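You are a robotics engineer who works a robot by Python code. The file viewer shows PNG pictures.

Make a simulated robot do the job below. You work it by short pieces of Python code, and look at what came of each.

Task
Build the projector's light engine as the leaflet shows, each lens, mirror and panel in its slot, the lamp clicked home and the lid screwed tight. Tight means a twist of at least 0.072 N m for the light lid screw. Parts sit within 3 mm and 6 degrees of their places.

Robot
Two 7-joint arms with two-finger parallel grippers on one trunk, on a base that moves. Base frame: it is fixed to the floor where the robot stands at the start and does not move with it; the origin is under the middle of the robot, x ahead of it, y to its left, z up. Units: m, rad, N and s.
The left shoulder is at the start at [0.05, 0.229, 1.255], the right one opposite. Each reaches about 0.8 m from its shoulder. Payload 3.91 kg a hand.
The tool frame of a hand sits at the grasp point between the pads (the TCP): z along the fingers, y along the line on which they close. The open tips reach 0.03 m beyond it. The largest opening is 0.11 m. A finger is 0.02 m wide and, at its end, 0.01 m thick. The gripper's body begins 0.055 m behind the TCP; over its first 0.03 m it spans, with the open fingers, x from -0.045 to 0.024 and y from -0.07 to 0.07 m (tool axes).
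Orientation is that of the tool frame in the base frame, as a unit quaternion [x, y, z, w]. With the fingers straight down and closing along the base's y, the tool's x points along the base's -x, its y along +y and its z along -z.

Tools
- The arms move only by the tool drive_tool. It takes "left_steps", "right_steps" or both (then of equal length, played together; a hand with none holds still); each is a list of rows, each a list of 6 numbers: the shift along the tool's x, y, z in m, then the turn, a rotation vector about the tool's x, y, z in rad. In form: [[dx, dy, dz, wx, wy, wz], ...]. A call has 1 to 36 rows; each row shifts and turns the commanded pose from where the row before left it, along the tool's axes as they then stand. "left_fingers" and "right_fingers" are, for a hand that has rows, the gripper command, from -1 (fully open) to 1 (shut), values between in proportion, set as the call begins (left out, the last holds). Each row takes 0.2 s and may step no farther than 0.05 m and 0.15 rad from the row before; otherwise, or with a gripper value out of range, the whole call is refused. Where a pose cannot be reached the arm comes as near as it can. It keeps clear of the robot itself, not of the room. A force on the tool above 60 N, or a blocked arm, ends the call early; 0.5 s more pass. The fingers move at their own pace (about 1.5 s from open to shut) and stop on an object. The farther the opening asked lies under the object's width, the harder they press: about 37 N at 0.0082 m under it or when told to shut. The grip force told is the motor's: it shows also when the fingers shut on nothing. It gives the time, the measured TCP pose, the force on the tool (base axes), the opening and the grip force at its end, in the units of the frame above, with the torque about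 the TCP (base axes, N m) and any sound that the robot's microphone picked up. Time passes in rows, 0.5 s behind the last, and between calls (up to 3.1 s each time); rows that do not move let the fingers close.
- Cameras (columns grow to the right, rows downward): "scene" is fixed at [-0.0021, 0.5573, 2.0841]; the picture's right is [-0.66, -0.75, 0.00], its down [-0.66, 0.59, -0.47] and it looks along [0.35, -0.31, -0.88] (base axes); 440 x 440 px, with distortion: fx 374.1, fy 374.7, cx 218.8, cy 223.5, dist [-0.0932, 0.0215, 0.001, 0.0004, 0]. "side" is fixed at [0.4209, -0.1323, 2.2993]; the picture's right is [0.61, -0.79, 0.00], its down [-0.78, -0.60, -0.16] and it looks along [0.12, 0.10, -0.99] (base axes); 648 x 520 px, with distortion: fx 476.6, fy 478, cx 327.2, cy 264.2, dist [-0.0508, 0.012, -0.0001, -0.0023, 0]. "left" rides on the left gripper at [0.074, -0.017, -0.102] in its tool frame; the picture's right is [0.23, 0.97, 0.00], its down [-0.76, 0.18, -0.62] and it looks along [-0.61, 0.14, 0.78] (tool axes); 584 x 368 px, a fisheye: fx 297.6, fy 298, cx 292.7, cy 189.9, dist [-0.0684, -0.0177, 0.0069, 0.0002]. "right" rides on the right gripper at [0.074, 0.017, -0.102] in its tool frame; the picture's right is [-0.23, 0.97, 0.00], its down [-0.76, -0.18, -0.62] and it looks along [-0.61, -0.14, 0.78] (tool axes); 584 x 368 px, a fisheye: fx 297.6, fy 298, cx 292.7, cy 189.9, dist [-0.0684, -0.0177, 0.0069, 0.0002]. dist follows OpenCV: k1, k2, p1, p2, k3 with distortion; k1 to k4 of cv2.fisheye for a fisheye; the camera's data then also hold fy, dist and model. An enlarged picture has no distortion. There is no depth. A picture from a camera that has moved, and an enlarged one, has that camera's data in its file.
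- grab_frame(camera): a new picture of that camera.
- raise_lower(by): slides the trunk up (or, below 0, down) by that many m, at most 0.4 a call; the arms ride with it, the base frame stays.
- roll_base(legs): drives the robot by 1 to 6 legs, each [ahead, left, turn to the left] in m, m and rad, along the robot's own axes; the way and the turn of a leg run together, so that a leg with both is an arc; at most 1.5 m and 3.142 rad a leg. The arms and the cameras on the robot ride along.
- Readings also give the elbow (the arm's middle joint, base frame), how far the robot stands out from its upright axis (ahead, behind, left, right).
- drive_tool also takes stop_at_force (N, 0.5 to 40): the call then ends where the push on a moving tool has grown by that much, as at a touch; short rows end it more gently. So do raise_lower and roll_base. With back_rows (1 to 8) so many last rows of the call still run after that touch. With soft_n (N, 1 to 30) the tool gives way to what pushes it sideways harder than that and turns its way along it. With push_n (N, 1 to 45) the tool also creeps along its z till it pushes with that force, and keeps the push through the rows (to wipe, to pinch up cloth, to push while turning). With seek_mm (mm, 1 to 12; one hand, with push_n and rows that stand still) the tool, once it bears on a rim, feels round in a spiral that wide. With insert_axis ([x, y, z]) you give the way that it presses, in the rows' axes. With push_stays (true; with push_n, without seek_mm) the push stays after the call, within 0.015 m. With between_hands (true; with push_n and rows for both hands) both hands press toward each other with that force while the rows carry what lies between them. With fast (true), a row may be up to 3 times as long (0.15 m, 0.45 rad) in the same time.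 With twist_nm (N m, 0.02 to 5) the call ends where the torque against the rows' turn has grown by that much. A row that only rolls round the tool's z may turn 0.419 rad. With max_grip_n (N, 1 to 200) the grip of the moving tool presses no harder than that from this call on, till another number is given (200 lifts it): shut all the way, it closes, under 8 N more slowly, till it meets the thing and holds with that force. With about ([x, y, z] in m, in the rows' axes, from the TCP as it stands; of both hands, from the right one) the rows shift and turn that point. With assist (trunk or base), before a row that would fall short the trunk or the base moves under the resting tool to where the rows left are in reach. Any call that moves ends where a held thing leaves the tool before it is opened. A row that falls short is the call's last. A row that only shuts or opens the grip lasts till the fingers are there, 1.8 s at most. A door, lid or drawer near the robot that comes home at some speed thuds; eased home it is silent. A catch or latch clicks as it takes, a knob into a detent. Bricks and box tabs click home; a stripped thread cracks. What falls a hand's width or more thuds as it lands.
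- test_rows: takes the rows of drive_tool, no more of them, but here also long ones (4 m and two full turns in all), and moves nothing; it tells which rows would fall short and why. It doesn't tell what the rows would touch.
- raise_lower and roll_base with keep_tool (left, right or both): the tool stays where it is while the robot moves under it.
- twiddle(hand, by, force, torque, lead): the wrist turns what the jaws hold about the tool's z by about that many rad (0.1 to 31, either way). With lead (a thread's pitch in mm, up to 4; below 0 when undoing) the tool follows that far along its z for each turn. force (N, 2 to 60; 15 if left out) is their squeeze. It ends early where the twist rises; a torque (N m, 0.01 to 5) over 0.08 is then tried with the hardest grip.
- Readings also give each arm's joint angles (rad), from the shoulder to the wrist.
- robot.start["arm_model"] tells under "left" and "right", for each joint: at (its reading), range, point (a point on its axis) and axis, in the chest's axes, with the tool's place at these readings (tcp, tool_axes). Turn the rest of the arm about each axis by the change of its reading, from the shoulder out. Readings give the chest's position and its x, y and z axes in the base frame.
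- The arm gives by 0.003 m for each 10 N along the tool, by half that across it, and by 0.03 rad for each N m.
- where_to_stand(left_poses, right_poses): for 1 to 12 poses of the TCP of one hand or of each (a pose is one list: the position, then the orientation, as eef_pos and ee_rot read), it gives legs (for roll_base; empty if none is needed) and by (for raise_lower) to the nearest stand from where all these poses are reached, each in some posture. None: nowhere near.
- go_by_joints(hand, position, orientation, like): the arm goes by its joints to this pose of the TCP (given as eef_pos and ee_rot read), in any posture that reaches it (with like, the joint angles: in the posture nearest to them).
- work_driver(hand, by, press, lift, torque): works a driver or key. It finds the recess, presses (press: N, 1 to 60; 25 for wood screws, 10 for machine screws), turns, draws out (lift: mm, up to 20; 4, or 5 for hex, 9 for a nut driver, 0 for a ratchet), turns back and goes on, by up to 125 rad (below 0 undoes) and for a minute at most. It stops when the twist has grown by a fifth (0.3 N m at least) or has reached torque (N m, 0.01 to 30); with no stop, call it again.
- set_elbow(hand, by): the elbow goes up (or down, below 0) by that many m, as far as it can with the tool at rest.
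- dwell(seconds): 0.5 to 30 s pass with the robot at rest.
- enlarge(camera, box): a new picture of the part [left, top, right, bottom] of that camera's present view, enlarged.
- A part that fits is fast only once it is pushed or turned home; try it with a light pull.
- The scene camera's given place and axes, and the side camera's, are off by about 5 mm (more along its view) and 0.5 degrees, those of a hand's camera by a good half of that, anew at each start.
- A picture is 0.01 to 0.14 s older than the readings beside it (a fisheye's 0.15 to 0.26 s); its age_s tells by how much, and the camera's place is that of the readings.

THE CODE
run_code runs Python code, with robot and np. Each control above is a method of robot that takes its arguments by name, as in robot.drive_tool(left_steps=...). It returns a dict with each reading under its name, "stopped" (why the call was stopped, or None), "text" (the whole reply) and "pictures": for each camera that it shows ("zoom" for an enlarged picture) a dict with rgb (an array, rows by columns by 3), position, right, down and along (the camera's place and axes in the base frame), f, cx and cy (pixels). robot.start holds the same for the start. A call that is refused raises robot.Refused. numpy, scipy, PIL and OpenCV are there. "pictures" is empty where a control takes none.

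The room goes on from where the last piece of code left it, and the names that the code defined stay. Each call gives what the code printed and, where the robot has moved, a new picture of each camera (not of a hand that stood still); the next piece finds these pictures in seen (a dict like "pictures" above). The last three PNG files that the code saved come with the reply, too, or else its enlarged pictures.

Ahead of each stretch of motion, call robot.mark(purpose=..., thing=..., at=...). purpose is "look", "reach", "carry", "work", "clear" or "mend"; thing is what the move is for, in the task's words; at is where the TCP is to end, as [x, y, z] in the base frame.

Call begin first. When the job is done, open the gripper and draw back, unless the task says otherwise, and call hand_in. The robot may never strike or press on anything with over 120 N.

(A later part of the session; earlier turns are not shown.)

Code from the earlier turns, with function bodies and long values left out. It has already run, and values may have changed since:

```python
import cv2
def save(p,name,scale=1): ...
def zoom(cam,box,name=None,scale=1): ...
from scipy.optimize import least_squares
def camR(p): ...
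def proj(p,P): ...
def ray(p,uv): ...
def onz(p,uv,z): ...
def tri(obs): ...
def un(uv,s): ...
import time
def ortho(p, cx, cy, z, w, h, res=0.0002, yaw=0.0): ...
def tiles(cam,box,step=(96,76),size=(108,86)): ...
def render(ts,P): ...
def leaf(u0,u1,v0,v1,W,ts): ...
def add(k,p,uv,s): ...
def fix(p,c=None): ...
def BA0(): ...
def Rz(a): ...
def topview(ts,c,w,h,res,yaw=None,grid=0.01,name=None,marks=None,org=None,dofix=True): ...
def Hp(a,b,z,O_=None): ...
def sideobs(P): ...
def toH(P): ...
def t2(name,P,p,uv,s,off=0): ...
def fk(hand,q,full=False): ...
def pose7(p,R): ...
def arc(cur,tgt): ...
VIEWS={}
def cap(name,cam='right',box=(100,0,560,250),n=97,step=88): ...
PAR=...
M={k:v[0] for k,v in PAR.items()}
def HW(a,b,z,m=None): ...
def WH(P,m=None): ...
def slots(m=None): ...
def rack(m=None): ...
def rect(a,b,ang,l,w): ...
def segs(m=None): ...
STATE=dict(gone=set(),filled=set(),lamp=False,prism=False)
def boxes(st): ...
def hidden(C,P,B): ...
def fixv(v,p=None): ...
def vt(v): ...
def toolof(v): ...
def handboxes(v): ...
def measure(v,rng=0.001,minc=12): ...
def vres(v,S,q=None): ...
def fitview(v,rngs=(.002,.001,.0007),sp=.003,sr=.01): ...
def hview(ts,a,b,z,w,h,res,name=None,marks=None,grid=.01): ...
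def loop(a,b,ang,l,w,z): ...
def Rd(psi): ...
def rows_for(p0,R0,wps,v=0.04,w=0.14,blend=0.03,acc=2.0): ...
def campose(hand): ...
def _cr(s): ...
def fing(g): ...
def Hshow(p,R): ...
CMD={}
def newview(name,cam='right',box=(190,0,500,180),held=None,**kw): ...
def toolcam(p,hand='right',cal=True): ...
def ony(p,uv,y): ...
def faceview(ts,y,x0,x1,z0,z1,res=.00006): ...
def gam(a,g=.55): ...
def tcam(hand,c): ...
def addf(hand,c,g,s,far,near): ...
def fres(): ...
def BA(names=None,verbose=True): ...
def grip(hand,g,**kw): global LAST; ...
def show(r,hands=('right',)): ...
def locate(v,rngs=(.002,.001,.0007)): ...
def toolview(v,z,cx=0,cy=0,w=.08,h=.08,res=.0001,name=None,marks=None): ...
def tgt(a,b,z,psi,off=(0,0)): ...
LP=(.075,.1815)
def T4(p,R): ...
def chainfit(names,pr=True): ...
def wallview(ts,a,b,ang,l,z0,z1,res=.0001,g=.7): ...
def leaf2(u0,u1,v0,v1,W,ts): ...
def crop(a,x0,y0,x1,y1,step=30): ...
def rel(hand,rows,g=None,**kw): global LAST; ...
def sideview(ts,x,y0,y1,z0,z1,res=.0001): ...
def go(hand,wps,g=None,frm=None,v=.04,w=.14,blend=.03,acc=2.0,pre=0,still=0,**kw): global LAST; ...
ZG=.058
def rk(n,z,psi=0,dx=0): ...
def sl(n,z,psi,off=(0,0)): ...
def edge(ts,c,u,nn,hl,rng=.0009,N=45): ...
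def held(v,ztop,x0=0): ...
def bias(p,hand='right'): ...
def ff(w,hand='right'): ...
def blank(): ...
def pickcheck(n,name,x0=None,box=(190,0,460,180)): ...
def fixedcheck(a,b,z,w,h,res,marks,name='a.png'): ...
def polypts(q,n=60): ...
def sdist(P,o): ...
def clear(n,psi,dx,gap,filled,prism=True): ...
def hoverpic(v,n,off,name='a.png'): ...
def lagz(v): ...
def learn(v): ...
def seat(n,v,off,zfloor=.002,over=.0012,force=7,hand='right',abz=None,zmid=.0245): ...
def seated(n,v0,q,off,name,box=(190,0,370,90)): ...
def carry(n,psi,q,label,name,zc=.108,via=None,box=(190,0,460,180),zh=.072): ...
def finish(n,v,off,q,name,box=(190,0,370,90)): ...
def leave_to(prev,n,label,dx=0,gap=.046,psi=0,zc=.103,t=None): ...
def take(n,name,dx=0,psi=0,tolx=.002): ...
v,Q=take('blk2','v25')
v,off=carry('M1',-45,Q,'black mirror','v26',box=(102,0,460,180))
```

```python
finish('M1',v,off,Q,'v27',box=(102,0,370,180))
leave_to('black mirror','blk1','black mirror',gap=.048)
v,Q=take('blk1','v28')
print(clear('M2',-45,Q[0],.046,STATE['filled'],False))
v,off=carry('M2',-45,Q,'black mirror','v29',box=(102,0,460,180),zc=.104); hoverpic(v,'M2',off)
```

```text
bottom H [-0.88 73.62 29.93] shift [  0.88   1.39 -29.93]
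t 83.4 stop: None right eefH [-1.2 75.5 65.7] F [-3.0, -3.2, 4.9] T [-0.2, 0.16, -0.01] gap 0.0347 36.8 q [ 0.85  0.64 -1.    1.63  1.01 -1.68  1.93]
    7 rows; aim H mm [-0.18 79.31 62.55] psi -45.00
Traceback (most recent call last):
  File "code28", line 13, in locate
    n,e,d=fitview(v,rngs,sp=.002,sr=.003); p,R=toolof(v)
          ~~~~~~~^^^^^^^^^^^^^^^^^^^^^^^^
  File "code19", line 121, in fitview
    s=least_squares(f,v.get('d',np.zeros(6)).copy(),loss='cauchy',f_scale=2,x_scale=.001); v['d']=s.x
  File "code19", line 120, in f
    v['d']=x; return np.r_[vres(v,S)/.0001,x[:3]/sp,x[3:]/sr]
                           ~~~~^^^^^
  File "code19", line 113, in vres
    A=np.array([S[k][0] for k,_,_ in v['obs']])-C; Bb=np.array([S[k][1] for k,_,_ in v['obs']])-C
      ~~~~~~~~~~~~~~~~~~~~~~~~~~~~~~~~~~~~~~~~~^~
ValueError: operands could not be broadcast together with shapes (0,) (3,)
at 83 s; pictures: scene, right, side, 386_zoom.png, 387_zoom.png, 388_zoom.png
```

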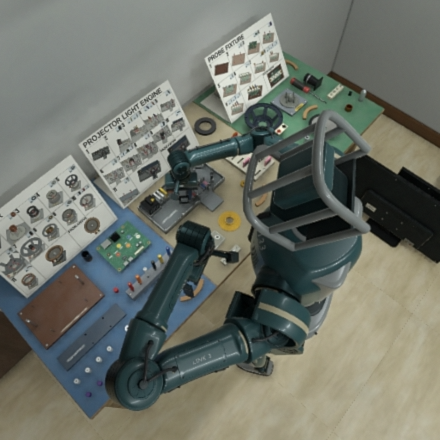

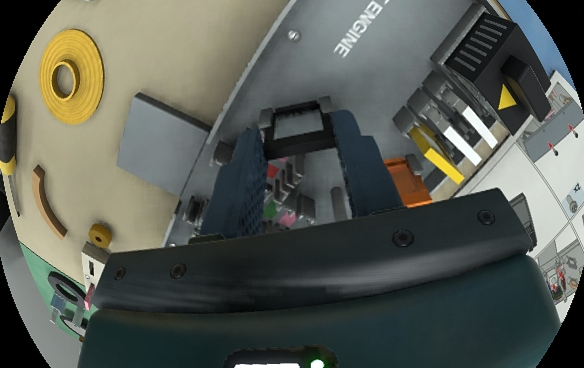

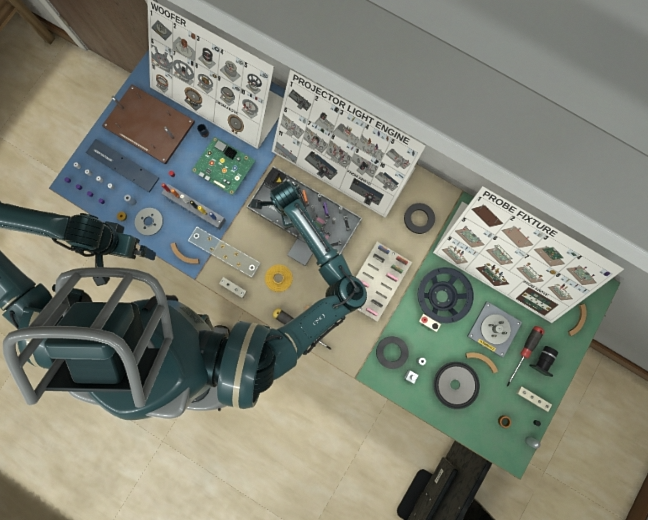

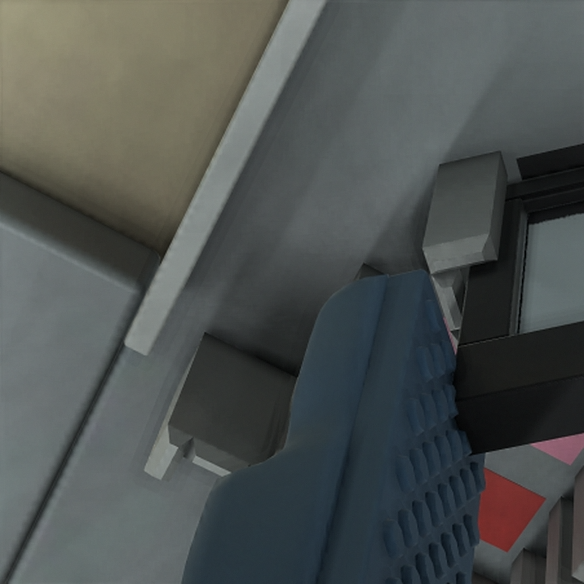

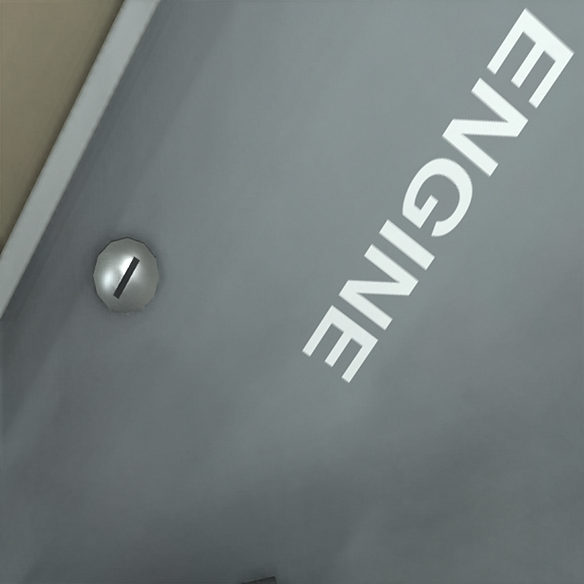

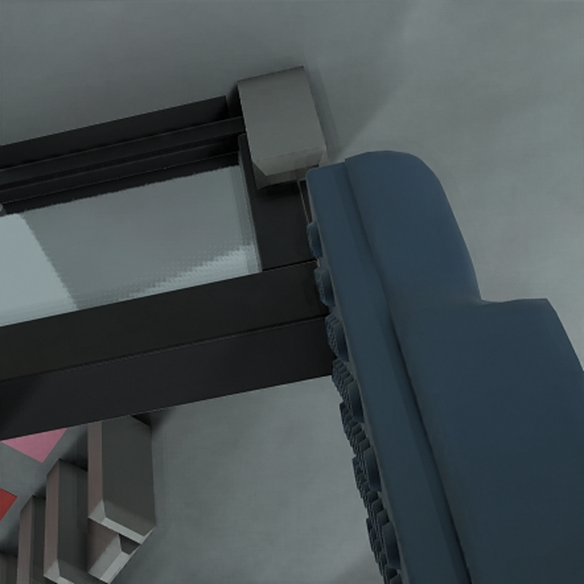

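```python
STATE['filled'].add('M1'); del VIEWS['v27']
PAR.update(wf=(-.0405,.002),wb=(.1125,.002),wr=(-.1065,.002),wl=(.2165,.002),wt=(.0025,.0005),zw=(.014,.002))
for k in('wf','wb','wr','wl','wt','zw'): M[k]=PAR[k][0]
def segs(m=None):
    m=m or M; S={}
    def addr(n,a,b,ang,l,w,z):
        q=[HW(x[0],x[1],z,m) for x in rect(a,b,ang,l,w)]
        for i in range(4): S[n,i]=(q[i],q[(i+1)%4])
    for n,(a,b,g) in slots(m).items(): addr('s'+n,a,b,g,m['sl'],m['sw'],0); addr('p'+n,a,b,g,m['w'],m['t'],.046)
    for n,(a,b,g) in rack(m).items(): addr('r'+n,a,b,g,m['w'],m['t'],m['zs'])
    addr('rack',m['ra'],m['rb'],np.degrees(m['ryaw']),m['rl'],m['rw'],m['zr'])
    z=m['zw']; t=m['wt']
    for i,o in enumerate((0,t)):
        for j,(b0,b1) in enumerate(((-.1,-.04),(.04,.09),(.09,.15),(.15,.21))): S['wf%d'%j,i]=(HW(m['wf']+o,b0,z,m),HW(m['wf']+o,b1,z,m))
        for j,(b0,b1) in enumerate(((-.1,-.03),(-.03,.04),(.04,.12),(.12,.21))): S['wb%d'%j,i]=(HW(m['wb']-o,b0,z,m),HW(m['wb']-o,b1,z,m))
        for j,(a0,a1) in enumerate(((-.035,.035),(.035,.107))):
            S['wr%d'%j,i]=(HW(a0,m['wr']+o,z,m),HW(a1,m['wr']+o,z,m)); S['wl%d'%j,i]=(HW(a0,m['wl']-o,z,m),HW(a1,m['wl']-o,z,m))
    return S
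import inspect
def boxes(st):
    B=[]
    def ab(a,b,ang,l,w,z0,z1): B.append((HW(a,b,(z0+z1)/2),Rz(M['yaw']+np.radians(ang)),np.array([l/2,w/2,(z1-z0)/2])))
    for n,(a,b,g) in slots().items():
        u=np.array([np.cos(np.radians(g)),np.sin(np.radians(g))])
        for s in(-1,1): ab(a+s*u[0]*.0182,b+s*u[1]*.0182,g,.0075,.0135,0,.0205)
        if n in st['filled']:
            ab(a,b,g,.0365,.0065,0,.0455)
            if n in('R','G','B'): ab(a,b,g,.021,.003,0,.056)
    for n,(a,b,g) in rack().items():
        if n in st['gone']: continue
        ab(a,b,g,.0355,.0055,0,M['zs']-.0005)
        if n in('red','green','blue'): ab(a,b,g,.021,.003,0,M['zs']+.009)
    for s in(-1,1):
        ab(.0975,s*.0375,0,.012,.012,0,.049); ab(.058,s*.0375,0,.010,.010,0,.055); ab(-.0265,s*.028,0,.013,.008,0,.0205)
    ab(0,0,0,.035,.035,0,.009); ab(*LP,0,.057,.057,0,.015)
    if st['prism']: ab(0,0,0,.029,.029,0,.041); ab(0,0,0,.015,.015,0,.069)
    if st['lamp']: ab(*LP,0,.051,.051,0,.047); ab(*LP,0,.037,.013,0,.063)
    else: ab(-.1845,-.282,13.7,.052,.052,-.005,.056)
    if st.get('lens'): ab(-.0265,0,0,.007,.057,0,.051); ab(-.064,0,0,.072,.044,0,.049)
    if st.get('lid'): ab(.078,.025,0,.066,.258,.047,.0535)
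    ab(.035,-.105,0,.154,.003,0,.0135); ab(-.0392,.125,0,.003,.18,0,.0135); ab(-.0392,-.07,0,.003,.072,0,.0135)
    return B
_segs=segs
def measure(v,rng=0.001,minc=12):
    ts=vt(v); C=ts[0]['position']; st=v['state']; B=boxes(st)+handboxes(v); obs=[]
    N=41; offs=np.linspace(-rng,rng,N)
    for key,(P0,P1) in segs().items():
        n=key[0]
        if n[0]=='r' and n!='rack' and n[1:] in st['gone']: continue
        if n[0]=='s' and n[1:] in st['filled']: continue
        if n[0]=='p' and n[1:] not in st['filled']: continue
        if n[0]=='w' and rng>.0015: continue
        L=np.linalg.norm(P1-P0); u=(P1-P0)/L; nn=np.array([u[1],-u[0],0]); k=max(1,min(3 if n[0] in'wp' else 6,int(L/.008)))
        hl=min(.003,L*.25)
        for f in (np.arange(k)+.5)/k:
            c=P0+(P1-P0)*f
            if hidden(C,np.array([c+u*s*hl+nn*t*min(rng,.001)*.6+[0,0,.0006] for s in(-1,0,1) for t in(-1,1)]),B).any(): continue
            P=c+np.linspace(-hl,hl,15)[:,None,None]*u+offs[None,:,None]*nn
            best=None
            for i,p in enumerate(ts):
                if (c-C)@p['along']<0.02: continue
                uv=proj(p,P[[0,0,-1,-1],[0,-1,0,-1]]); H,W=p['rgb'].shape[:2]
                if uv.min()>3 and uv[:,0].max()<W-4 and uv[:,1].max()<H-4 and (best is None or p['f']>ts[best]['f']): best=i
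            if best is None: continue
            p=ts[best]; uv=proj(p,P).astype(np.float32)
            im=cv2.remap(p['rgb'],uv[...,0],uv[...,1],cv2.INTER_CUBIC).astype(float)
            if im.max()==0: continue
            pr=im.mean(0); g=np.linalg.norm(np.gradient(pr,axis=0),axis=1); i=int(np.argmax(g))
            if i<4 or i>N-5: continue
            lo=i;hi=i
            while lo>0 and g[lo-1]>.4*g[i]: lo-=1
            while hi<N-1 and g[hi+1]>.4*g[i]: hi+=1
            if np.linalg.norm(pr[hi]-pr[lo])<minc: continue
            wv=g[lo:hi+1]-.4*g[i]; o=(offs[lo:hi+1]*wv).sum()/wv.sum()
            d=(c+nn*o-C)@camR(p); obs.append((key,d/np.linalg.norm(d),np.linalg.norm(c-C)))
    v['obs']=obs; return len(obs)
def fitview(v,rngs=(.002,.001,.0007),sp=.003,sr=.01):
    S=segs()
    for rng in rngs:
        if measure(v,rng)<3: continue
        wt=np.array([.0003 if k[0][0]=='p' else .00015 if k[0][0]=='w' else .0001 for k,_,_ in v['obs']])
        def f(x):
            v['d']=x; return np.r_[vres(v,S)/wt,x[:3]/sp,x[3:]/sr]
        s=least_squares(f,v.get('d',np.zeros(6)).copy(),loss='cauchy',f_scale=2,x_scale=.001); v['d']=s.x
    if len(v['obs'])<3: return 0,0,v['d']*1000
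    e=vres(v,S); return len(e),round(float(np.median(abs(e))*1000),3),v['d']*1000
# joint fit over views taken at rest
names=['side','scene','L0','R0','v3','v5','v7','v9','v11','v12','v14','v16','v19','v21','v23','v24','v25','v26']
for it in range(2):
    for n in names:
        if n not in('L0','R0'):
            measure(VIEWS[n],.001 if it==0 else .0007); VIEWS[n]['obs']=[o for o in VIEWS[n]['obs'] if o[0][0][0]!='p']
    OLD=(HW(0,0,0),M['yaw']); t0=time.time(); BA(names,verbose=it==1); print(time.time()-t0,HW(0,0,0)-OLD[0],M['yaw']-OLD[1])
blank()
```

```text
29.116715669631958 [-0.0001 -0.0003  0.0002] 0.0002696399217211043
ox=649.96(0.24) oy=96.88(0.22) yaw=108.62(0.69) zf=860.77(0.61) sl=26.00(0.04) ra=-29.84(0.08) rb=-245.12(0.08) ryaw=0.07(0.32) zs=39.69(0.13) w=35.84(0.03) zr=7.84(0.15) rl=209.96(0.09) rw=124.05(0.07) gh=18.00(3.00) hw=9.74(0.05) dl=1.06(0.11) zt=30.05(0.48) fx0=0.02(0.10) wf=-40.96(0.04) wb=112.92(0.04) wr=-106.95(0.06) wl=216.86(0.07) zw=15.54(0.07)
side [ 2.08  1.12 -1.63 -3.03 -0.76  4.4 ] [1.44 1.55 0.75 1.06 0.98 0.69]
scene [-3.39  3.26 -2.91  0.5  -3.79 -1.08] [1.25 0.99 0.74 0.65 0.82 0.63]
left [ 1.66  2.91  0.13 -1.81  0.99  0.54] [1.65 1.78 1.82 3.01 2.9  2.75]
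right [-2.42  2.92  3.57 -1.27 -2.37  3.74] [0.11 0.33 0.5  0.65 0.67 0.55]
finger rms 0.041
L0 0  [ 0.1 -0.  -0.6  0.  -0.4 -0.1] eef [0.2 0.5 1. ] H mm [-390.13   86.79  327.06] psi -6.09 tilt(b,a) -0.06 -0.10
R0 0  [ 0.4 -0.1  0.4  0.2 -0.1 -0.1] eef [ 0.   0.8 -0. ] H mm [-381.77 -518.27  281.52] psi -6.23 tilt(b,a) -0.05 0.04
v3 95 0.034 [ 0.7  0.5 -0.7 -0.8  3.3  0.3] eef [ 0.4 -0.5  0.2] H mm [-183.16 -282.19   66.89] psi -76.14 tilt(b,a) -0.02 -0.07
v5 38 0.025 [ 0.9  0.8  1.3 -0.3  0.6 -0.8] eef [ 0.1  0.5 -0.3] H mm [ 74.67 179.99  77.38] psi 90.01 tilt(b,a) -0.36 0.41
v7 37 0.017 [-0.2 -0.1 -0.9  0.1 -0.7  1.3] eef [ 0.4  1.1 -0.9] H mm [ 74.68 179.82  77.49] psi 90.02 tilt(b,a) -0.52 0.83
v9 71 0.029 [-0.4 -0.9 -0.7  0.4  0.5 -0.2] eef [ 0.2  0.2 -0.4] H mm [   0.59 -214.04   58.22] psi 0.14 tilt(b,a) 0.10 -0.13
v11 28 0.018 [-0.1  1.2  0.2  0.1  0.6  0.3] eef [-0.8 -0.8 -0. ] H mm [ 75.58 142.66  64.31] psi 89.92 tilt(b,a) -0.06 -0.16
v12 51 0.04 [ 0.4 -1.6  0.1  0.1 -0.3  0.7] eef [-0.2 -0.8  0.6] H mm [ -61.21 -276.74   56.56] psi -0.11 tilt(b,a) -0.12 0.00
v14 31 0.019 [ 1.1 -0.6  0.9 -0.3 -0.7 -1.1] eef [-0.6  0.5 -0. ] H mm [ 76.52 125.1   91.71] psi 90.06 tilt(b,a) -0.07 0.21
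v16 32 0.04 [-0.5 -0.5 -0.8 -0.6 -0.1  1.7] eef [-0.9  0.2 -1.7] H mm [ -90.25 -211.91   58.23] psi 0.07 tilt(b,a) -0.06 -0.15
v19 34 0.051 [ 0.2 -0.7  0.3  0.4  0.1 -0.1] eef [-0.6  0.4 -0.1] H mm [ -30.05 -277.5    58.79] psi 0.08 tilt(b,a) -0.42 0.14
v21 43 0.023 [ 0.   0.2  1.1 -0.1  1.1  0.7] eef [ 0.2 -0.6  1.2] H mm [75.84 74.55 65.93] psi -44.93 tilt(b,a) 0.13 0.16
v23 43 0.018 [-0.9  0.4 -0.9  0.9  0.9  0.5] eef [-0.2  1.2  0.4] H mm [74.89 -0.9  91.36] psi -44.67 tilt(b,a) -0.01 0.07
v24 45 0.02 [-0.5 -0.6 -1.3  1.  -0.3 -0.2] eef [-0.2 -0.8 -0.1] H mm [73.75  1.29 65.26] psi -44.60 tilt(b,a) 0.05 -0.22
v25 39 0.038 [-0.5 -0.8  0.1  0.   1.3  1.2] eef [-0.5  0.5  0.8] H mm [ -31.47 -213.01   59.84] psi -0.10 tilt(b,a) -0.31 -0.05
v26 20 0.098 [ 0.5  1.3  0.6  0.5 -0.3 -0.2] eef [0.7 0.  0.2] H mm [-2.17 74.32 93.51] psi -44.77 tilt(b,a) -0.40 -0.03
17.38937258720398 [-0.  0. -0.] 0.00017394510887054626
at 83 s; pictures: a.png
```

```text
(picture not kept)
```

```python
def seat(n,v,off,zfloor=.002,over=.001,force=7,hand='right',abz=None,zmid=.0245,gain=.85):
    p,R=toolof(v); p=p+[0,0,lagz(v)]; pc,Rc=CMD[hand]; a,b=abz or slots()[n][:2]
    bot=p+R@off; e=HW(a,b,0)-bot; print('   bottom H',np.round(WH(bot)*1000,2),'shift',np.round(e@Rz(M['yaw'])*1000,2))
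    h=WH(bot)[2]; lat=gain*np.array([e[0],e[1],0]); assert np.linalg.norm(lat)<.005
    return go(hand,[(pc+lat+[0,0,-max(.001,h-zmid)],Rc),(pc+lat+[0,0,-(h-zfloor)-over],Rc)],v=.005,blend=.001,acc=1,stop_at_force=force)
leave_to('black mirror','blk1','black mirror',gap=.048)
v,Q=take('blk1','v28')
print(clear('M2',-45,Q[0],.046,STATE['filled'],False))
v,off=carry('M2',-45,Q,'black mirror','v29',box=(102,0,460,180),zc=.104); hoverpic(v,'M2',off)
```

```text
t 84.4 stop: None right eefH [ 0.3 76.3 65.6] F [-0.1, -0.6, 0.0] T [0.01, 0.0, -0.01] gap 0.0476 0.0 q [ 0.85  0.64 -1.    1.63  1.01 -1.68  1.94]
t 87.3 stop: None right eefH [  30.7 -213.4   58.8] F [0.6, -0.7, -0.2] T [-0.02, 0.0, 0.0] gap 0.0476 0.1 q [ 0.64  1.32 -0.92  1.59  1.36 -1.32  0.58]
    13 rows; aim H mm [  30.02 -211.99   57.45] psi 0.00
fit n 28 med 0.029 d [ 0.  -0.9 -0.4 -0.7  1.8 -0.5] H mm [  31.07 -213.39   59.09] psi -0.05 tilt(b,a) 0.14 -0.13
   err [-0.91 -0.27 -1.09]
t 88.1 stop: None right eefH [  30.9 -213.6   59.1] F [-0.1, 0.3, 0.2] T [-0.01, 0.01, -0.01] gap 0.0348 36.6 q [ 0.64  1.32 -0.92  1.59  1.36 -1.32  0.58]
fit n 23 med 0.02 d [-0.3 -0.8 -0.7 -0.9  2.  -0.3] H mm [  31.08 -213.45   59.08] psi -0.06 tilt(b,a) 0.15 -0.14
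   bias [ 1.06 -1.46  1.64]
   slide top in tool [ 0.88  0.38 19.4 ]
   top edges -0.31 83 -0.53 18
boss-1 3.2
t 91.0 stop: None right eefH [ 75.9 -76.9  90.4] F [-0.2, 0.0, -0.3] T [0.01, 0.0, -0.03] gap 0.0348 37.1 q [ 0.85  0.93 -0.87  1.48  1.16 -1.61  1.54]
    14 rows; aim H mm [ 75.36 -73.09  90.6 ] psi -45.00
fit n 53 med 0.028 d [ 0.1  0.  -0.2  0.8  3.6 -2. ] H mm [ 76.64 -76.23  90.48] psi -44.94 tilt(b,a) -0.06 0.17
   bias [ 1.28 -3.15 -0.11]
   held: bottom [(np.float64(-0.3), 65), (np.float64(-0.28), 73), (np.float64(-0.28), 69)] sides [(np.float64(0.17), 54), (np.float64(0.13), 57)] -> off 0.6 0.15
at 91 s; pictures: scene, right, side, a.png
```

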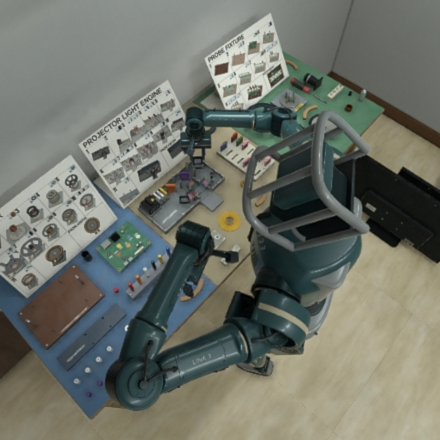

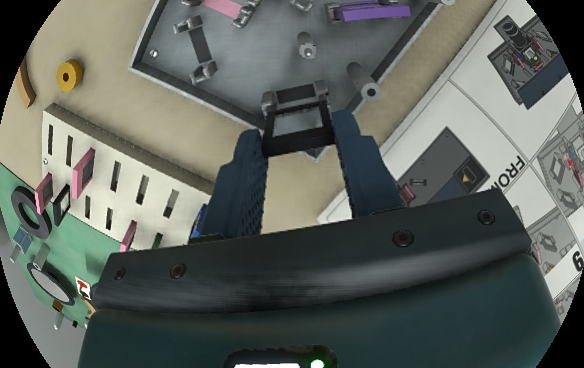

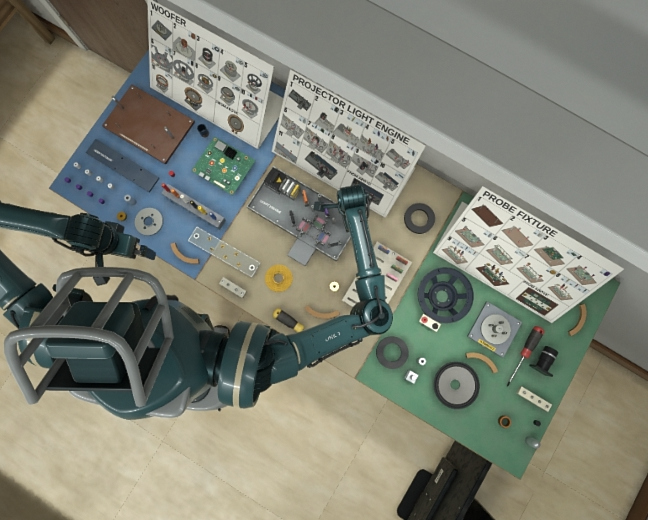

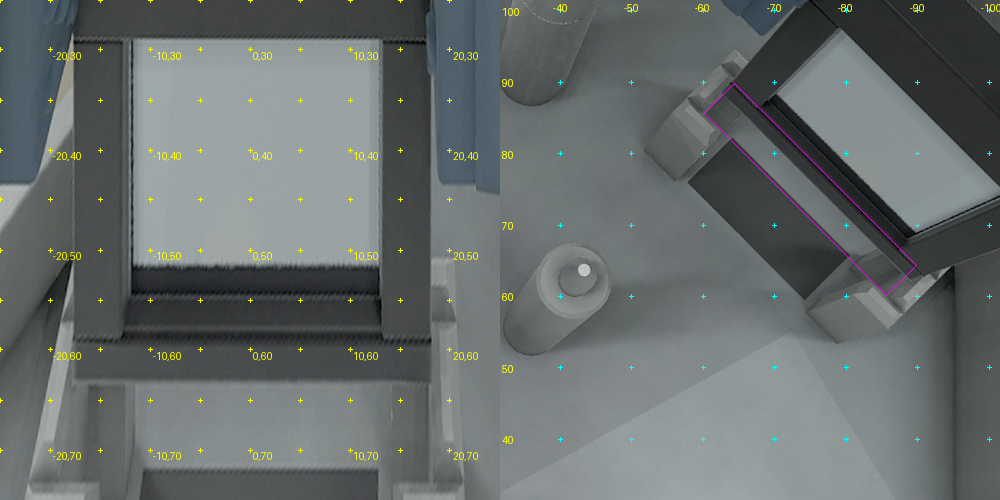

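```python
finish('M2',v,off,Q,'v30',box=(102,0,370,180))
leave_to('black mirror','blk3','black mirror',gap=.046)
v,Q=take('blk3','v31')
v,off=carry('M3',45,Q,'black mirror','v32',box=(102,0,460,180),zc=.100); hoverpic(v,'M3',off)
```

```text
bottom H [ 76.39 -75.52  27.09] shift [ -1.39   0.52 -27.09]
t 92.9 stop: None right eefH [ 74.1 -74.1  66.2] F [2.6, 0.2, 0.5] T [-0.01, -0.09, -0.02] gap 0.0348 37.2 q [ 0.81  0.91 -0.88  1.46  1.13 -1.56  1.53]
    7 rows; aim H mm [ 74.18 -72.65  64.51] psi -45.00
fit n 38 med 0.021 d [-1.2  0.1  0.8  1.5  1.8 -1.4] H mm [ 74.85 -75.79  65.9 ] psi -44.98 tilt(b,a) -0.27 0.13
   top of slide [ 74.43 -75.02  46.51] slot 75.0 -75.0
t 93.5 stop: None right eefH [ 74.3 -73.6  64.6] F [0.3, -0.5, 0.9] T [0.0, 0.0, -0.01] gap 0.0459 0.0 q [ 0.81  0.91 -0.88  1.46  1.13 -1.57  1.53]
t 96.5 stop: None right eefH [ -90.3 -279.6   59.4] F [-0.2, 0.3, -0.7] T [0.0, -0.01, 0.02] gap 0.0459 0.1 q [ 0.39  1.79 -1.09  1.95  1.51 -0.86  0.6 ]
    13 rows; aim H mm [ -89.8  -276.03   58.33] psi 0.00
fit n 26 med 0.023 d [-1.   0.6 -0.5  3.2  0.2 -1. ] H mm [ -89.64 -279.74   59.81] psi -0.07 tilt(b,a) -0.19 0.09
   err [-0.19 -2.62 -1.81]
t 97.3 stop: None right eefH [ -89.  -276.2   60.7] F [0.0, -0.7, 0.5] T [-0.04, 0.0, 0.03] gap 0.0347 37.5 q [ 0.39  1.78 -1.08  1.95  1.5  -0.87  0.61]
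fit n 25 med 0.047 d [ 0.3  0.4 -0.2  2.2  1.6  0.2] H mm [ -88.92 -276.72   59.99] psi -0.10 tilt(b,a) -0.19 0.05
   bias [ 0.88 -2.65  1.66]
   slide top in tool [ 0.98 -0.42 20.29]
   top edges -0.33 224 -0.61 15
t 100.0 stop: None right eefH [  0.6 -72.4  92.5] F [-1.2, -0.7, 0.4] T [-0.01, -0.01, -0.02] gap 0.0347 36.6 q [ 0.7   1.08 -0.84  1.83  1.19 -1.59  0.18]
    13 rows; aim H mm [  0.14 -71.77  91.78] psi 45.00
fit n 31 med 0.025 d [-0.8  1.3  1.5 -2.4  2.1  0.5] H mm [  0.61 -71.53  93.42] psi 45.16 tilt(b,a) -0.24 0.09
   bias [0.48 0.24 0.44]
   held: bottom [(np.float64(-0.08), 97), (np.float64(-0.06), 119), (np.float64(-0.08), 97)] sides [(np.float64(0.13), 87), (np.float64(0.11), 95)] -> off 0.9 0.12
at 100 s; pictures: scene, right, side, a.png
```

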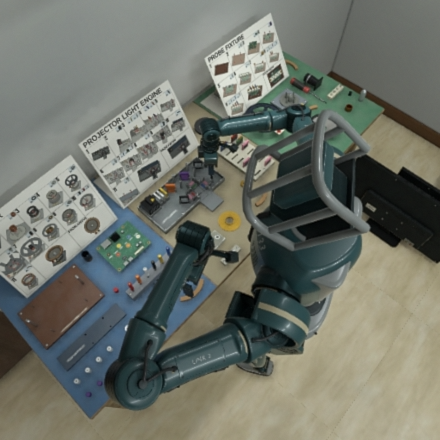

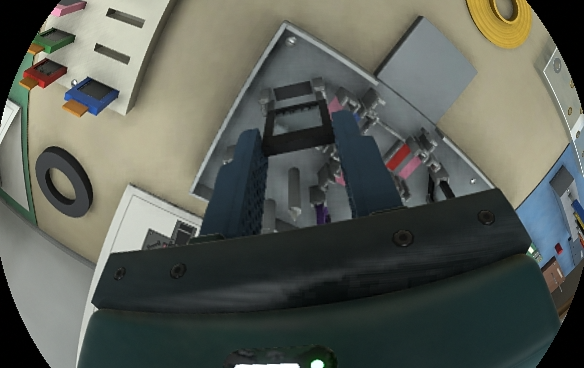

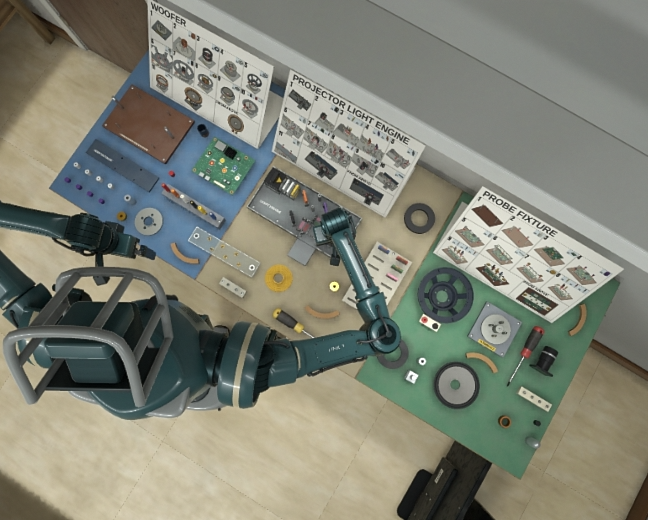

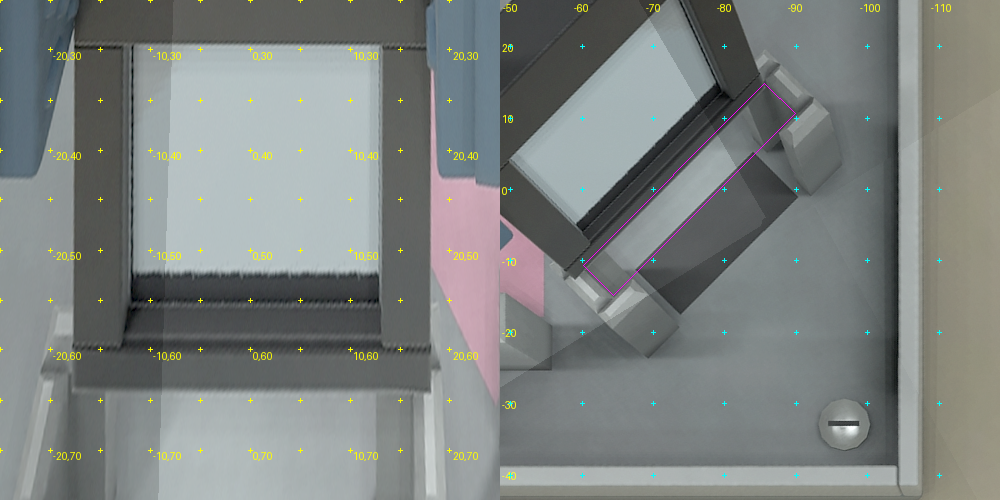

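```python
def approach(n,v,off,name,box=(102,0,460,180),zmid=.0245,abz=None,hand='right',lim=.002):
    p,R=toolof(v); p=p+[0,0,lagz(v)]; pc,Rc=CMD[hand]; a,b=abz or slots()[n][:2]
    bot=p+R@off; e=HW(a,b,0)-bot; lat=np.array([e[0],e[1],0])
    if np.linalg.norm(lat)<lim: return v
    go(hand,[(pc+.85*lat+[0,0,-max(0,WH(bot)[2]-zmid-.0005)],Rc)],v=.004,acc=1,still=2)
    w=newview(name,cam=hand,box=box,held=v.get('held')); locate(w); learn(w); return w
def finish(n,v,off,q,name,box=(102,0,370,180)):
    v=approach(n,v,off,name+'a')
    r=seat(n,v,off); v,top=seated(n,v,q,off,name,box)
    assert not r['stopped'] and abs(top[2]-.046)<.0015
    STATE['filled'].add(n); return v
v=finish('M3',v,off,Q,'v33')
ims=[np.array(hview(vt(VIEWS[n]),-.222,-.473,.030,.05,.05,.0001,None,[loop(-.2225,-.473,2.7,.028,.028,.030)])) for n in('side','scene')]
ims2=[np.array(hview(vt(VIEWS[n]),-.222,-.473,.0586,.05,.05,.0001)) for n in('side','scene')]
save(np.vstack([np.hstack(ims),np.hstack(ims2)]),'a.png')
```

```text
t 100.9 stop: None right eefH [  0.7 -74.5  89.5] F [-0.3, 0.5, 0.0] T [-0.01, 0.0, 0.0] gap 0.0347 36.8 q [ 0.69  1.08 -0.84  1.83  1.19 -1.58  0.17]
    4 rows; aim H mm [ -0.   -74.34  88.85] psi 45.00
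fit n 25 med 0.035 d [-0.5 -0.9  1.2  0.6  1.5  0.9] H mm [  0.58 -75.15  89.38] psi 45.09 tilt(b,a) -0.27 0.18
   bias [ 0.58 -0.81  0.53]
   bottom H [  0.17 -75.5   25.09] shift [ -0.17   0.5  -25.09]
t 102.5 stop: None right eefH [  0.7 -75.8  66.9] F [1.0, 2.4, 0.8] T [0.1, -0.06, -0.02] gap 0.0347 37.0 q [ 0.65  1.07 -0.86  1.8   1.16 -1.52  0.16]
    6 rows; aim H mm [ -0.14 -73.92  64.77] psi 45.00
fit n 16 med 0.032 d [-0.4 -1.4  1.5  1.9  0.7 -1.3] H mm [  0.3  -75.61  68.02] psi 45.00 tilt(b,a) -0.43 0.46
   top of slide [ -0.32 -76.05  46.41] slot 0 -75.0
at 103 s; pictures: scene, right, side, a.png
```

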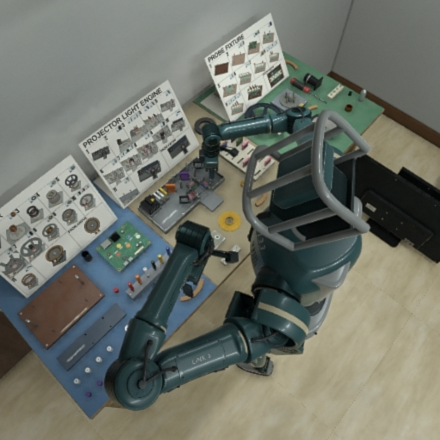

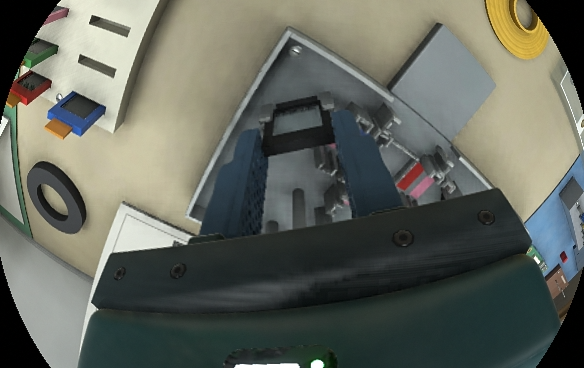

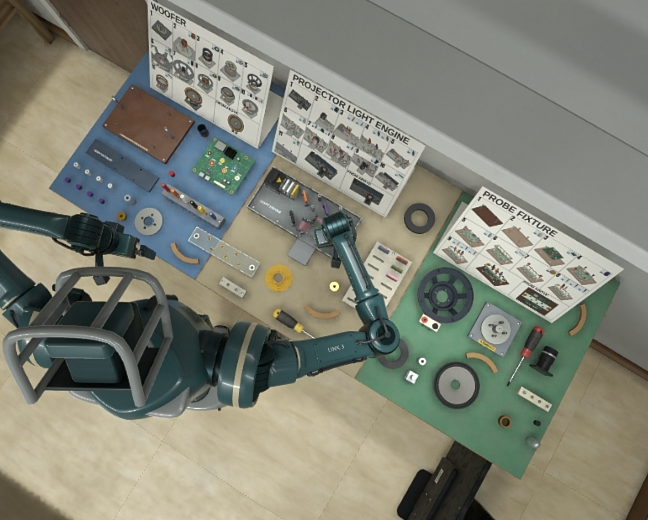

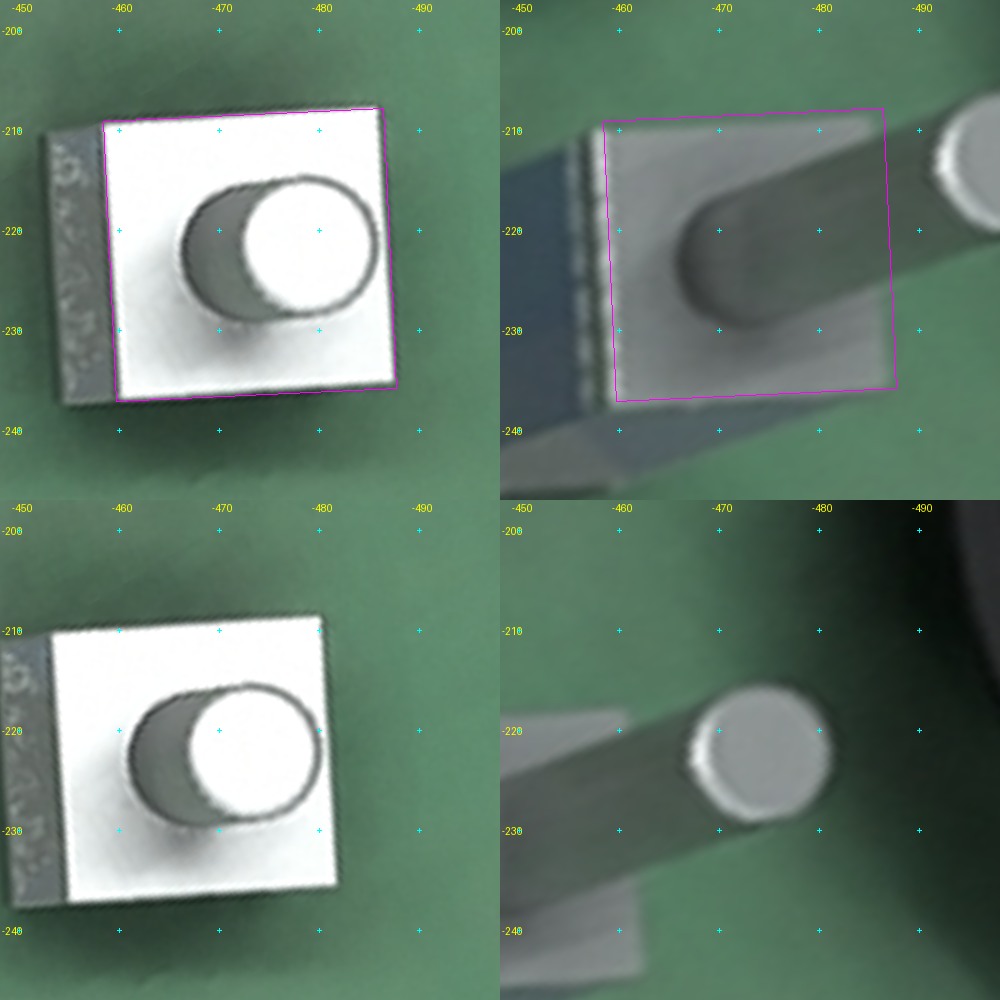

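```python
PR=(-.2225,-.473)
t=tgt(*PR,.066,2.7); pc,Rc=CMD['right']
robot.mark(purpose='clear',thing='black mirror',at=(pc+[0,0,.04]).tolist()); grip('right',fing(.046))
robot.mark(purpose='reach',thing='prism',at=t[0].tolist())
r=go('right',[(pc+[0,0,.042],Rc),ff(tgt(*PR,.110,2.7)),ff(t)],blend=.016,acc=2.5,still=2)
v=newview('v34',box=(190,0,370,180)); v['d'][:3]=.5*(np.array(r['right_eef_pos'])-toolof(v)[0]); p,R=toolof(v); print(Hshow(p,R))
zc=WH(p)[2]-.029
A=np.array(toolview(v,zc,.008,0,.05,.05,.0001,None,[rect(0,0,0,.028,.028)]))
B=sideview([toolcam(t) for t in v['tiles']],.014,-.025,.025,.03,.08)
save(np.hstack([A[:500],B[:500]]),'a.png'); print(zc)
```

```text
t 103.3 stop: None right eefH [  0.7 -75.   66.1] F [-0.6, -0.4, 0.2] T [-0.02, -0.03, -0.03] gap 0.046 0.1 q [ 0.66  1.06 -0.86  1.79  1.15 -1.53  0.16]
t 107.2 stop: None right eefH [-220.7 -474.6   63.5] F [0.0, 0.3, -1.1] T [-0.01, -0.01, 0.03] gap 0.046 0.0 q [ 0.7   2.1  -1.8   1.7   2.1  -0.58 -0.44]
    19 rows; aim H mm [-222.92 -471.37   65.37] psi 2.70
H mm [-220.97 -474.67   63.45] psi 3.06 tilt(b,a) -0.22 -0.16
0.03444597495386906
at 107 s; pictures: scene, right, side, a.png
```

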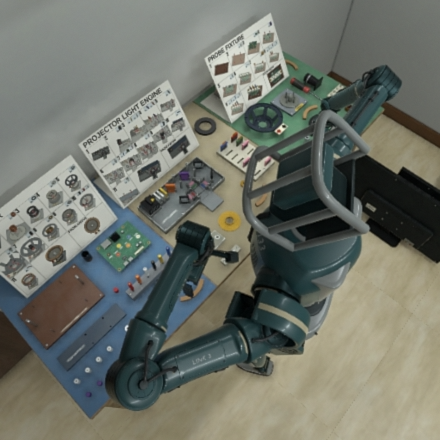

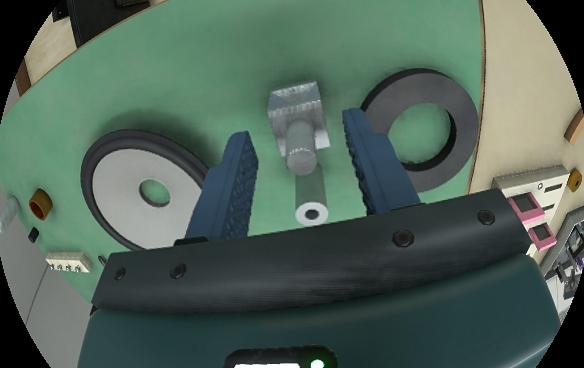

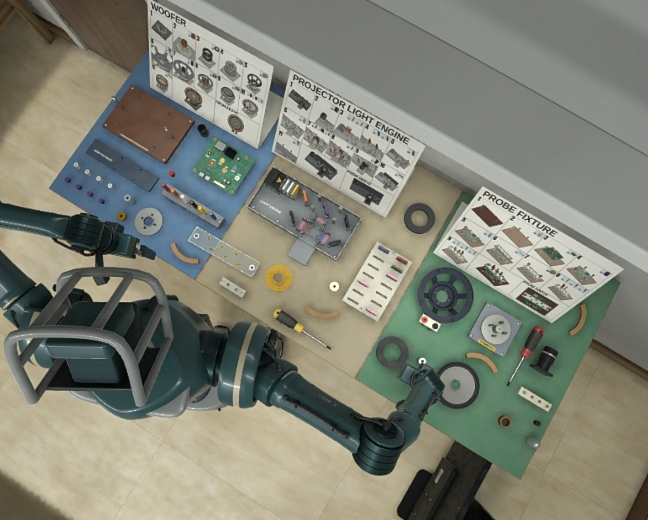

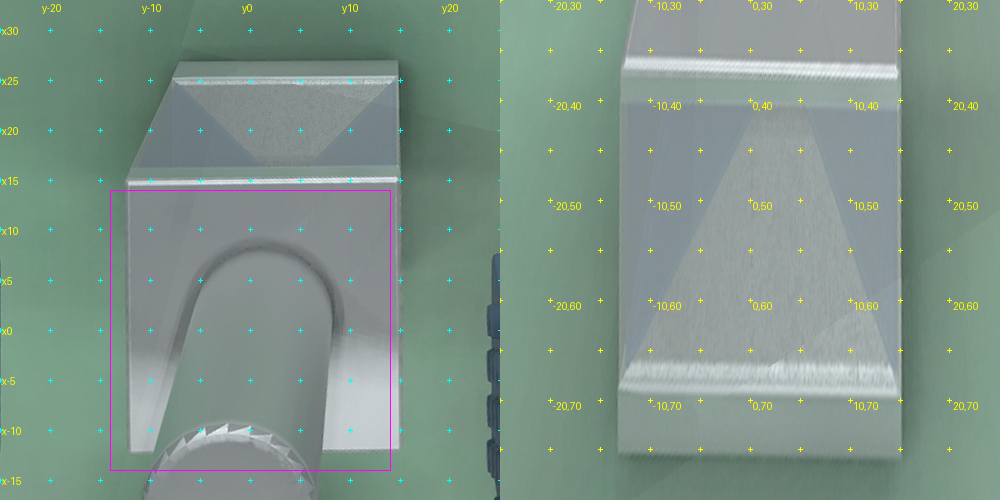

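```python
c=np.array([.001,.001,0]); r=rel('right',[list(c)+[0,0,0],[0]*6,[0]*6],g=1); CMD['right']=(CMD['right'][0]+CMD['right'][1]@c,CMD['right'][1])
v=newview('v35',box=(190,0,370,180)); v['d'][:3]=.5*(np.array(r['right_eef_pos'])-toolof(v)[0]); p,R=toolof(v); print(Hshow(p,R))
A=np.array(toolview(v,.0355,.008,0,.05,.05,.0001,None,[rect(0,0,0,.028,.028)]))
B=np.array(toolview(v,WH(p)[2]+.010,.008,0,.05,.05,.0001,None,[rect(0,0,0,.028,.028)]))
C=gam(np.array(hview(vt(VIEWS['v23']),0,0,0,.05,.05,.0001,None,[loop(0,0,0,.028,.028,0)])),.7)
save(np.hstack([A[:500],B[:500],C[:500]]),'a.png')
```

```text
t 108.0 stop: None right eefH [-221.9 -472.5   64.1] F [0.4, 0.0, 0.3] T [-0.01, 0.01, 0.01] gap 0.0133 37.1 q [ 0.7   2.1  -1.8   1.71  2.1  -0.58 -0.43]
H mm [-221.65 -472.9    64.77] psi 2.89 tilt(b,a) -0.28 -0.00
at 108 s; pictures: scene, right, side, a.png
```

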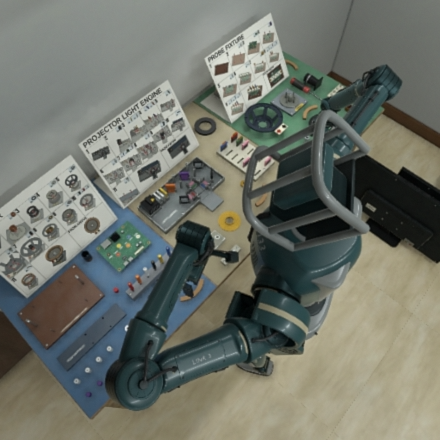

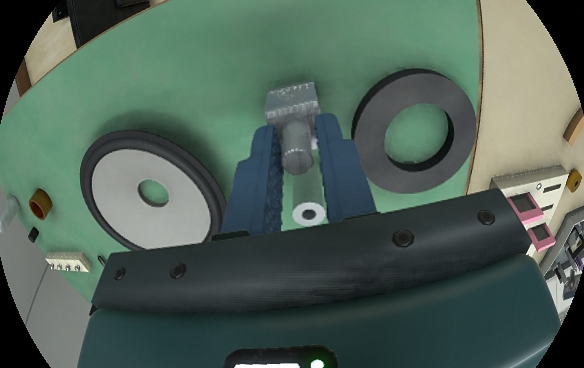

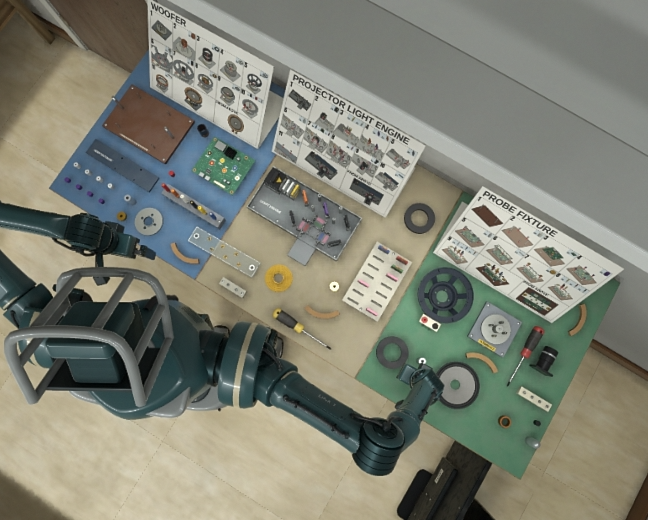

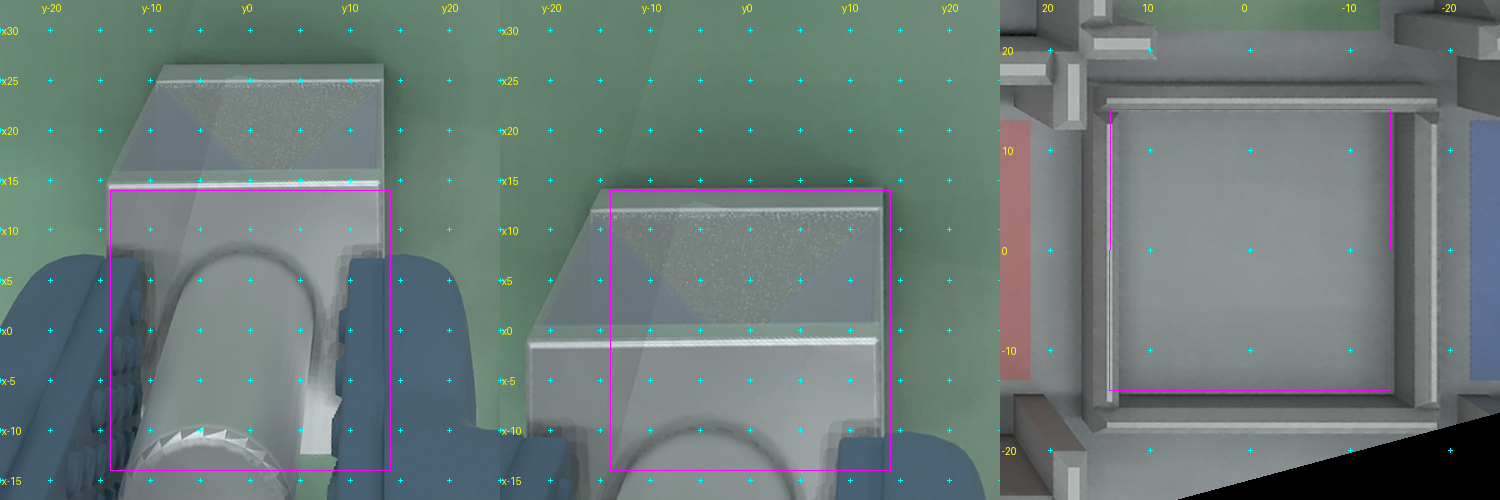

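```python
POFF=np.array([.0007,-.00065,.0735])
robot.mark(purpose='carry',thing='prism',at=tgt(0,0,.074,-.7,POFF[:2])[0].tolist())
p0,R0_=CMD['right']
r=go('right',[(p0+[0,0,.068],R0_),ff(tgt(0,0,.133,-.7,POFF[:2])),ff(tgt(0,0,.089,-.7,POFF[:2]))],blend=.018,acc=3,still=2)
v=newview('v36',box=(102,0,460,180),held=[((.0007,-.0006,.055),(.0145,.0145,.02)),((0,0,.02),(.008,.008,.016))]); p,R=locate(v); learn(v)
ts=[toolcam(t) for t in v['tiles']]
e=[edge(ts,(.0147,y,.0735),(0,1,0),(1,0,0),.003,.0007) for y in(-.009,0,.009)]; s=[edge(ts,(.0147,y,.070),(0,0,1),(0,1,0),.002) for y in(-.0146,.0134)]; print(e,s)
A=np.array(toolview(v,.0735,.008,0,.05,.05,.0001,None,[rect(.0007,-.00065,0,.028,.028)]))
C=gam(np.array(hview(vt(v),-.005,0,.008,.06,.06,.00012,None,[loop(0,0,0,.028,.028,.008)])),.7)
save(np.hstack([A[:500],C[:500]]),'a.png')
```

```text
t 112.3 stop: None right eefH [-0.2 -0.1 86.7] F [0.0, 0.0, -0.6] T [-0.01, 0.03, 0.0] gap 0.0132 37.1 q [ 0.7   0.82 -0.78  1.78  1.04 -1.74  1.05]
    21 rows; aim H mm [ 0.51  2.41 88.25] psi -0.70
fit n 46 med 0.038 d [-0.6  0.8  0.9  1.8  0.5 -1.1] H mm [-0.95 -0.87 86.87] psi -0.62 tilt(b,a) 0.09 0.01
   bias [-1.45 -3.28 -1.38]
[(np.float64(-0.00011989844446804739), np.float64(129.57566622570607)), (np.float64(-7.076349085897807e-05), np.float64(129.9332014406961)), (np.float64(2.0398521262304876e-05), np.float64(80.27551412837168))] [(np.float64(0.00046998853169657047), np.float64(84.31481194314131)), (np.float64(0.00041060338186612395), np.float64(88.45234817698676))]
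Traceback (most recent call last):
  File "code63", line 11, in <module>
    save(np.hstack([A[:500],C[:500]]),'a.png')
         ~~~~~~~~~^^^^^^^^^^^^^^^^^^^
ValueError: all the input array dimensions except for the concatenation axis must match exactly, but along dimension 0, the array at index 0 has size 500 and the array at index 1 has size 499
at 112 s; pictures: scene, right, side, 483_zoom.png, 484_zoom.png, 485_zoom.png
```

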